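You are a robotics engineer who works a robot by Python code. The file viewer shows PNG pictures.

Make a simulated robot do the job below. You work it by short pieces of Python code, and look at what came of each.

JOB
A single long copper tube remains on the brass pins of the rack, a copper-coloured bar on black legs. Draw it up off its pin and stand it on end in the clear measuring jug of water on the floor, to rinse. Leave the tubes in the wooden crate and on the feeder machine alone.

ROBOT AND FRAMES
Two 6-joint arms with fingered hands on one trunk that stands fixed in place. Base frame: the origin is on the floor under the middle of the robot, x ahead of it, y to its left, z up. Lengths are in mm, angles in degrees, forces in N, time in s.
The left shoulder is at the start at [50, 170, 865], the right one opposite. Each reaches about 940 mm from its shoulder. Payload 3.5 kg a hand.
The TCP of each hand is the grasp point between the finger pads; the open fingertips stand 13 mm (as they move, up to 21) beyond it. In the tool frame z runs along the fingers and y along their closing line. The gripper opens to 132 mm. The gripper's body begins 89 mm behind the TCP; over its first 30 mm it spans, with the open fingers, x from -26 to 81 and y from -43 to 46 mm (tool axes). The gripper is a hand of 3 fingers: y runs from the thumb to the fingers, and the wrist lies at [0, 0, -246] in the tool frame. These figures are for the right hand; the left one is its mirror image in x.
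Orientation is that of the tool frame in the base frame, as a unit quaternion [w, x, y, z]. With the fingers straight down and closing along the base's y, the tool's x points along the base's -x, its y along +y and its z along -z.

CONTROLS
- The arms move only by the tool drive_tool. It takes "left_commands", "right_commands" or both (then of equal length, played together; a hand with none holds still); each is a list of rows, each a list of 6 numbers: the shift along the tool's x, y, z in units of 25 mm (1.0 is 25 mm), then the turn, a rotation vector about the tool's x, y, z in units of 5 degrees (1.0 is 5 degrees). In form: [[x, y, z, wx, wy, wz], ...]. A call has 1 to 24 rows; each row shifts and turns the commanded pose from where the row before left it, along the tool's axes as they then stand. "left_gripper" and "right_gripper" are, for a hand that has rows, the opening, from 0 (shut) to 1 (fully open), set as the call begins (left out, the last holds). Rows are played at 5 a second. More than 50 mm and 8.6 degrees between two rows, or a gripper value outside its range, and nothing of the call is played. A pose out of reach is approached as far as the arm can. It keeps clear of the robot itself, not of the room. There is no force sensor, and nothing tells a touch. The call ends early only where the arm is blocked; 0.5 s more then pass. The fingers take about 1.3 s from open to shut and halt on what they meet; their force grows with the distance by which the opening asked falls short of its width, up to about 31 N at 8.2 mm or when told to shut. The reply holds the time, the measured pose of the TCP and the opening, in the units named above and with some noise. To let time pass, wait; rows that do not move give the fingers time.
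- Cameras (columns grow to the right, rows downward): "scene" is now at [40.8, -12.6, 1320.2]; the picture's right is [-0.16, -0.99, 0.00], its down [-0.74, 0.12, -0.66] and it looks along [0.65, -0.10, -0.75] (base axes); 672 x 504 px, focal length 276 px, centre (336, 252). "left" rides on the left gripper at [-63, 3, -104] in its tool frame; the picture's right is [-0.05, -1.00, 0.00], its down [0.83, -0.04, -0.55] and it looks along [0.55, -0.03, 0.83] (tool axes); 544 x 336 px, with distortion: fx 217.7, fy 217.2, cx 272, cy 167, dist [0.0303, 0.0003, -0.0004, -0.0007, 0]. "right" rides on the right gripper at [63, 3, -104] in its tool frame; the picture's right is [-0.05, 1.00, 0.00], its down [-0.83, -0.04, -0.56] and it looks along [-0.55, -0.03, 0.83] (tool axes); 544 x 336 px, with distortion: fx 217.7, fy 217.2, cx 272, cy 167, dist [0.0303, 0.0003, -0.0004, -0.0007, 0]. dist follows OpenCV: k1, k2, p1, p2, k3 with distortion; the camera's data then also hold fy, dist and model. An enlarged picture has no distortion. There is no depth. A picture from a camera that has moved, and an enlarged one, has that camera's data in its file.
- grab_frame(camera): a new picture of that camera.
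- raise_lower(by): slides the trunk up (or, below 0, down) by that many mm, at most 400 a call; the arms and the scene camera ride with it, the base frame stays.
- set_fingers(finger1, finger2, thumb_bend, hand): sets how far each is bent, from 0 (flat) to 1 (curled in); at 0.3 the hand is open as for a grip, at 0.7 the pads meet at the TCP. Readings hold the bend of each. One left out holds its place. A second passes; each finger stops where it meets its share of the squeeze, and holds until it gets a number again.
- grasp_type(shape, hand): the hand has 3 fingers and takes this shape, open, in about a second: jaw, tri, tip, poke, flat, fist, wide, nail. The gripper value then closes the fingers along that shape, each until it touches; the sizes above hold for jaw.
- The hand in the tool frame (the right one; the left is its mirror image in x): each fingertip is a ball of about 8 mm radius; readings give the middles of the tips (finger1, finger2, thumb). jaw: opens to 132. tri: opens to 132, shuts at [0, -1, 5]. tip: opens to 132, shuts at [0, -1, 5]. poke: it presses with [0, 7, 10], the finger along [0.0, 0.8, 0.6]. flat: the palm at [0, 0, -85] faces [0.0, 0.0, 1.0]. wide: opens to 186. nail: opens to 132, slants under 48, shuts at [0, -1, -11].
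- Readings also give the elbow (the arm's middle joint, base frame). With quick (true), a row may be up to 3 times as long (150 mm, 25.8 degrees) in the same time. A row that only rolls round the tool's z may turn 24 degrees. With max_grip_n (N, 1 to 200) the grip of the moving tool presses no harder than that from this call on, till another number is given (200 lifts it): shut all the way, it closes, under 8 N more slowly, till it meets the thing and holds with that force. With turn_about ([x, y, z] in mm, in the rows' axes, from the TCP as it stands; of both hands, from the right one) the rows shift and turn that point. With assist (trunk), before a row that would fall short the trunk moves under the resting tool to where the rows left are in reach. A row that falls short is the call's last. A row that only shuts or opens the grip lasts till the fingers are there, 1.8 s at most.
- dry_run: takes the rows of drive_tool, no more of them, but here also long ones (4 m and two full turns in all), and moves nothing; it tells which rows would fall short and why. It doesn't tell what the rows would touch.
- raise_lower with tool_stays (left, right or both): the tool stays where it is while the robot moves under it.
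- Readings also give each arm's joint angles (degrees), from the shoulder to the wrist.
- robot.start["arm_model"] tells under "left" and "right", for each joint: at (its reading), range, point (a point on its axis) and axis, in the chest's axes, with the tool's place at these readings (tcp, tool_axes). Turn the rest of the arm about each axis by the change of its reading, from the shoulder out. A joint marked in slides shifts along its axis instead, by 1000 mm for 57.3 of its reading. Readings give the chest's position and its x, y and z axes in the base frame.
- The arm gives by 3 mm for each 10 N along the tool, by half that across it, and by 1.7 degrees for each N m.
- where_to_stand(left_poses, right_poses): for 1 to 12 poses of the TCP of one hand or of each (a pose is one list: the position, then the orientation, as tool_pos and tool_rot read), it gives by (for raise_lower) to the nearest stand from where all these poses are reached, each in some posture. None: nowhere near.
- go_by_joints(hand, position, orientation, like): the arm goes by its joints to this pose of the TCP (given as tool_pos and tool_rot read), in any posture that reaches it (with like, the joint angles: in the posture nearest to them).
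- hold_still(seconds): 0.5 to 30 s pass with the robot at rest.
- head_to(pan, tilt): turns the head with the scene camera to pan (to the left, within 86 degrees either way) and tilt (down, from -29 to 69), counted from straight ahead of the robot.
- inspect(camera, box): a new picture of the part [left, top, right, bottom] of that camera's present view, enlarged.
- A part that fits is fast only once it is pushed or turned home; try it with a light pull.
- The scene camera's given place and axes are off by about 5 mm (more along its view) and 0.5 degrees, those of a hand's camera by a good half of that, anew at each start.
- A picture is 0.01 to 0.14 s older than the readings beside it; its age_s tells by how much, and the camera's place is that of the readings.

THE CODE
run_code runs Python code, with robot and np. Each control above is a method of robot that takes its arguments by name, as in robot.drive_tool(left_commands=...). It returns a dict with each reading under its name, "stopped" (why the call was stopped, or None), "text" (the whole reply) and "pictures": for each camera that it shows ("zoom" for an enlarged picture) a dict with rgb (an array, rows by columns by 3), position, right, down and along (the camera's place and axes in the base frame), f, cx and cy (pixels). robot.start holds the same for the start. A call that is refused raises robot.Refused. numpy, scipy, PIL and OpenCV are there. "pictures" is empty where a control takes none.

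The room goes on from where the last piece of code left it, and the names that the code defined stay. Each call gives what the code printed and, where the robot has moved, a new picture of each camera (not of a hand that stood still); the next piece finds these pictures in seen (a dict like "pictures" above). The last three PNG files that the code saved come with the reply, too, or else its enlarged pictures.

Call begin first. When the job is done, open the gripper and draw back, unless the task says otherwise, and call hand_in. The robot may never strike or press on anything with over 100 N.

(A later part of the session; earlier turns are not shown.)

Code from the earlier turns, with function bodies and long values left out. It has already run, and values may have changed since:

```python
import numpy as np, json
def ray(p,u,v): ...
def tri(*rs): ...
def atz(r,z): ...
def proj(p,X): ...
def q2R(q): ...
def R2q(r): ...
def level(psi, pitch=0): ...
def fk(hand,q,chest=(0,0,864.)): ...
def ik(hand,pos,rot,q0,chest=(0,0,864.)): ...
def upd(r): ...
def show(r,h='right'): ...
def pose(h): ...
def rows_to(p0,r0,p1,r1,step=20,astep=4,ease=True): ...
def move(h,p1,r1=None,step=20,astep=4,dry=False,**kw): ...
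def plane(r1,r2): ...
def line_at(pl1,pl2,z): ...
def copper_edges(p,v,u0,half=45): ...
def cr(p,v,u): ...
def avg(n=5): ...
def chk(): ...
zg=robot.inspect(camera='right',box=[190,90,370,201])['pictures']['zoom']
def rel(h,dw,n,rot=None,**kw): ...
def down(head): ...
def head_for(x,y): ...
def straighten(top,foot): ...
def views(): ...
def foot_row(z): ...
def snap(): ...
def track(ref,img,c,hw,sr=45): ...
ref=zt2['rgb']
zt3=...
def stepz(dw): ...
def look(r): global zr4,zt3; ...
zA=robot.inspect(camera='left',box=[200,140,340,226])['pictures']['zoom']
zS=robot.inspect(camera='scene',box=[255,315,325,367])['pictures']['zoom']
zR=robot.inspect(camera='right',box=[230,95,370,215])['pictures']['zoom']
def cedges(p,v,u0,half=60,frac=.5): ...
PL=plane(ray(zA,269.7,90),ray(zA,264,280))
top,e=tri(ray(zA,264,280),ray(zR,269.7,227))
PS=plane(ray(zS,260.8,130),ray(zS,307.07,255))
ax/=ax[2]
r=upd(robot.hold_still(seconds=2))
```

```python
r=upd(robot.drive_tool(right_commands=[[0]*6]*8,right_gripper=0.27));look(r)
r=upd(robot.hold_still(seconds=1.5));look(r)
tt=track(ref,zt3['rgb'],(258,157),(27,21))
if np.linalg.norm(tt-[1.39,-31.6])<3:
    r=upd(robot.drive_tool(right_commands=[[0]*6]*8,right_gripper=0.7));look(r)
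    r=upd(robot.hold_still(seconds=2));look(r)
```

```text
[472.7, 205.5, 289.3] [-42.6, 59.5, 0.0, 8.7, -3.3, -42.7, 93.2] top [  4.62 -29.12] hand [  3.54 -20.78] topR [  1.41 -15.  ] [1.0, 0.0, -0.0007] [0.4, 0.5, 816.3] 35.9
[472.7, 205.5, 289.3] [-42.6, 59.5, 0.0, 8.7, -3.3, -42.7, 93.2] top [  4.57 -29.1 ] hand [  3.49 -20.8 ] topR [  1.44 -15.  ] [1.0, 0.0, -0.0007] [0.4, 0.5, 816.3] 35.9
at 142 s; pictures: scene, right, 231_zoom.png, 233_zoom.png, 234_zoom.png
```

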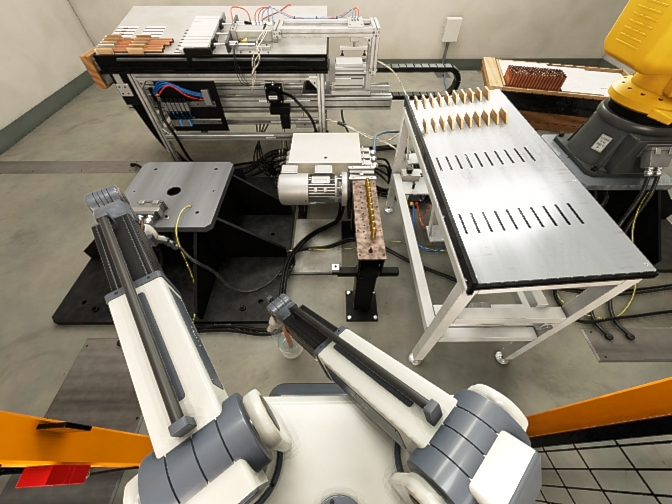

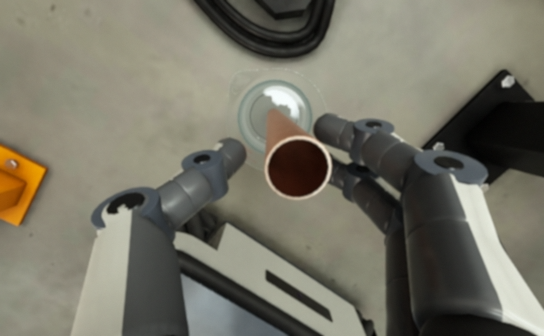

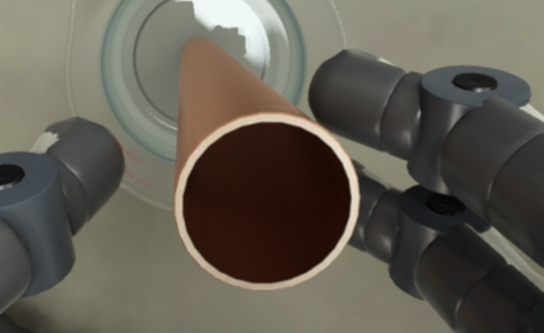

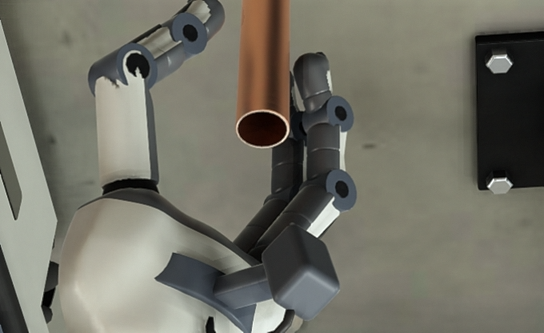

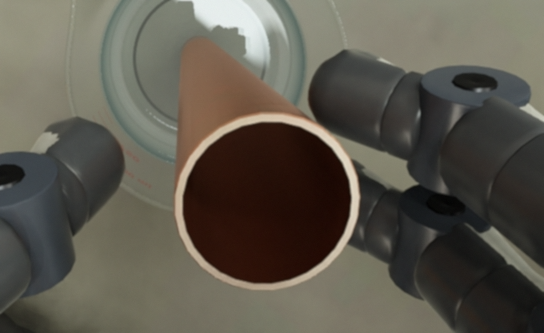

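```python
r=upd(robot.drive_tool(right_commands=[[0]*6]*8,right_gripper=0.36));look(r)
r=upd(robot.hold_still(seconds=1));look(r)
tt=track(ref,zt3['rgb'],(258,157),(27,21))
if np.linalg.norm(tt-[4.57,-29.1])<1.5:
    r=upd(robot.drive_tool(right_commands=[[0]*6]*8,right_gripper=1.0));look(r)
    r=upd(robot.hold_still(seconds=2));look(r)
```

```text
[472.7, 205.5, 289.3] [-42.6, 59.5, 0.0, 8.7, -3.3, -42.7, 93.2] top [  4.55 -29.11] hand [  6.86 -15.34] topR [  1.32 -15.  ] [1.0, 0.0, -0.0007] [0.4, 0.5, 816.3] 47.5
[472.8, 205.5, 289.3] [-42.6, 59.5, 0.0, 8.7, -3.3, -42.7, 93.2] top [  4.57 -29.11] hand [  6.91 -15.37] topR [  1.31 -15.  ] [1.0, 0.0, -0.0007] [0.4, 0.5, 816.3] 47.5
[472.8, 205.5, 289.3] [-42.6, 59.5, 0.0, 8.7, -3.3, -42.7, 93.2] top [  4.71 -29.04] hand [ 45 -45] topR [  1.27 -15.  ] [1.0, 0.0, -0.0007] [0.4, 0.5, 816.3] 132.2
[472.8, 205.5, 289.3] [-42.6, 59.5, 0.0, 8.7, -3.3, -42.7, 93.2] top [  4.71 -29.04] hand [ 45 -45] topR [  1.29 -15.  ] [1.0, 0.0, -0.0007] [0.4, 0.5, 816.3] 132.2
at 150 s; pictures: scene, right, 244_zoom.png, 246_zoom.png, 247_zoom.png
```

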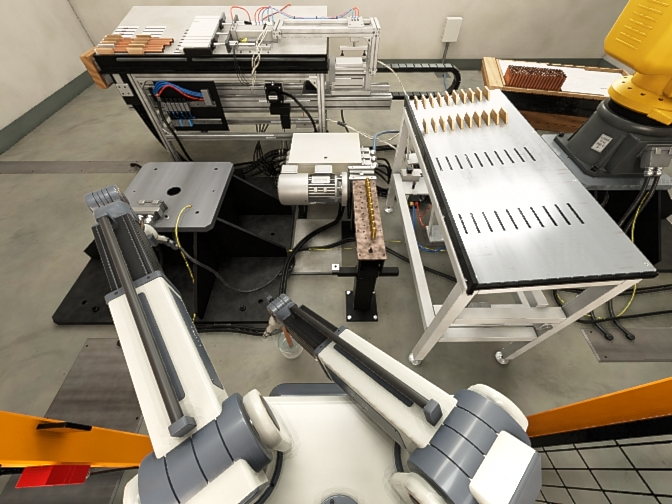

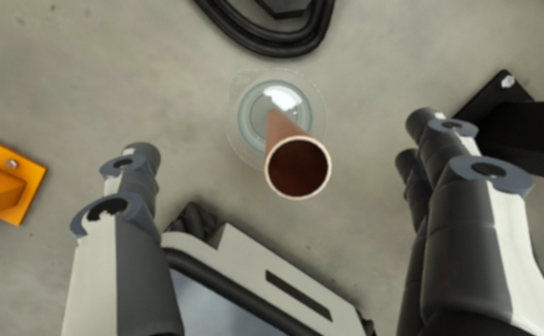

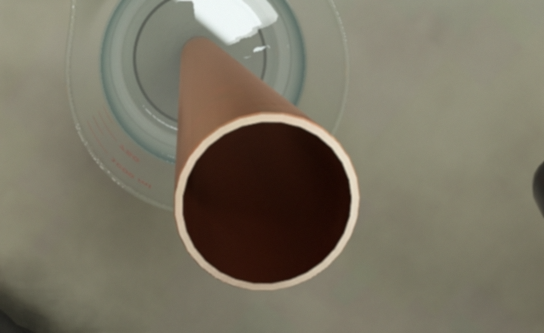

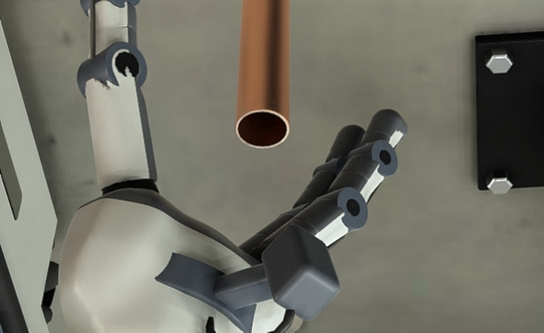

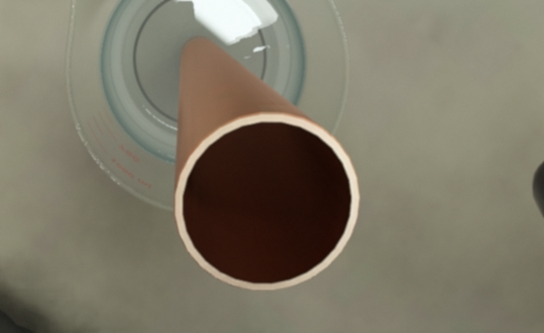

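```python
r=rel('right',[0,0,230],16)
r=move('right',[560,60,640],level(head_for(560,60),73),step=20,astep=3)
r=upd(robot.hold_still(seconds=10))
zt9=robot.inspect(camera='left',box=[225,190,315,246])['pictures']['zoom']
print('top drift px',track(ref,zt9['rgb'],(258,157),(27,21))-[4.71,-29.04])
zA3=robot.inspect(camera='left',box=[180,120,360,231])['pictures']['zoom']
zS3=robot.inspect(camera='scene',box=[230,285,350,375])['pictures']['zoom']
zS4=robot.inspect(camera='scene',box=[290,160,450,280])['pictures']['zoom']
```

```text
stopped None t 153.6 pos [473.3, 204.6, 519.8] rot [-0.035, 0.925, 0.351, 0.141] w 132.2 q [-42.4, 83.0, 0.0, 4.3, -2.4, -66.3, 91.6] chest [0.4, 0.5, 816.3]
stopped None t 156.7 pos [557.1, 58.0, 638.9] rot [-0.032, 0.967, 0.206, 0.145] w 132.2 q [-24.1, 96.9, 0.0, 3.9, 0.1, -79.8, 90.1] chest [0.5, 0.4, 816.3]
top drift px [-0.1  -0.13]
at 167 s; pictures: scene, right, 253_zoom.png, 254_zoom.png, 255_zoom.png
```

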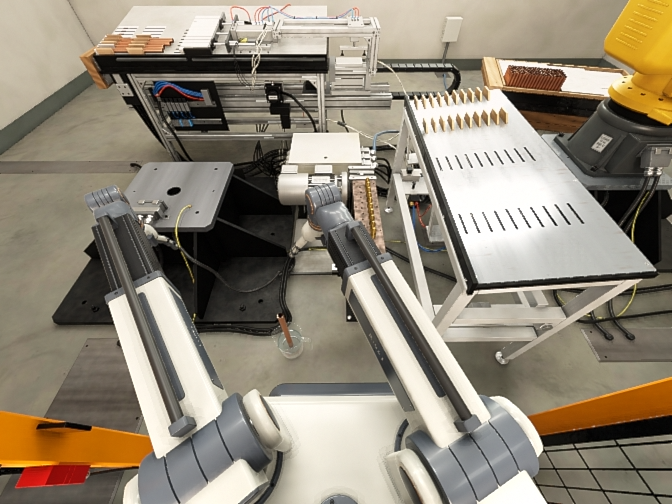

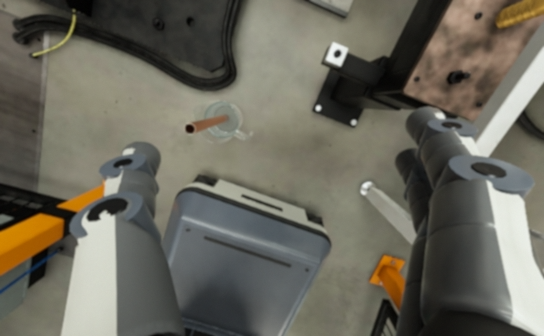

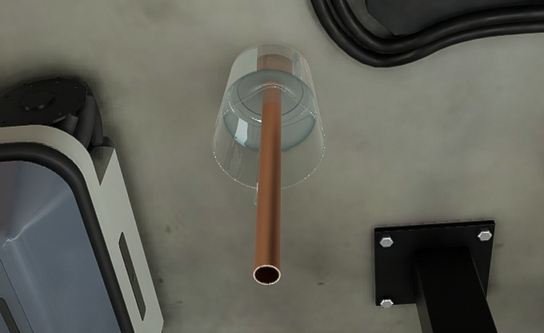

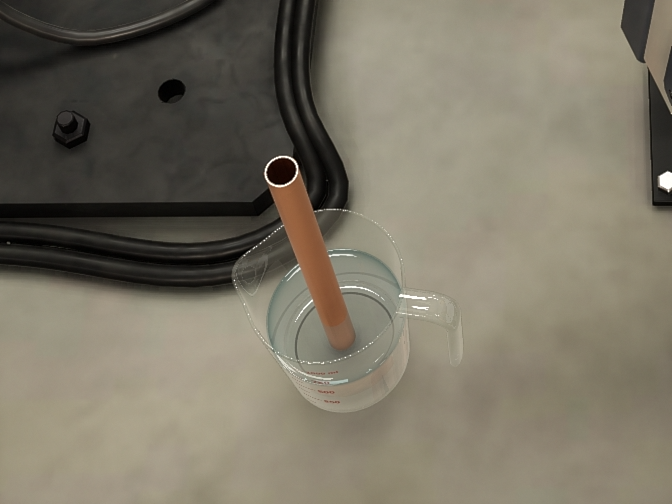

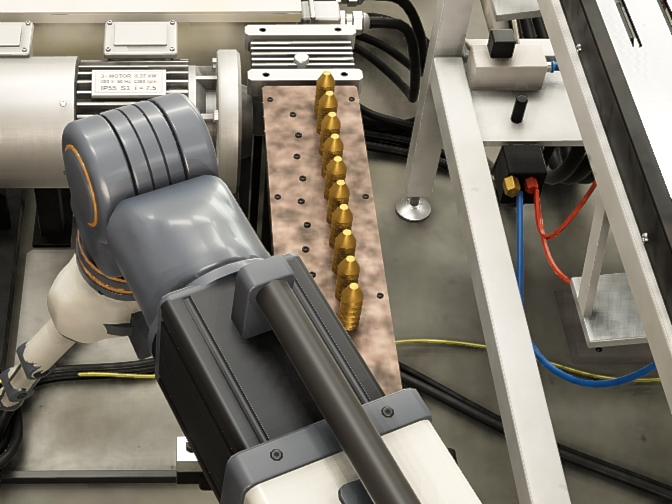

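Request:
hand_in()

```text
Handed in.
```

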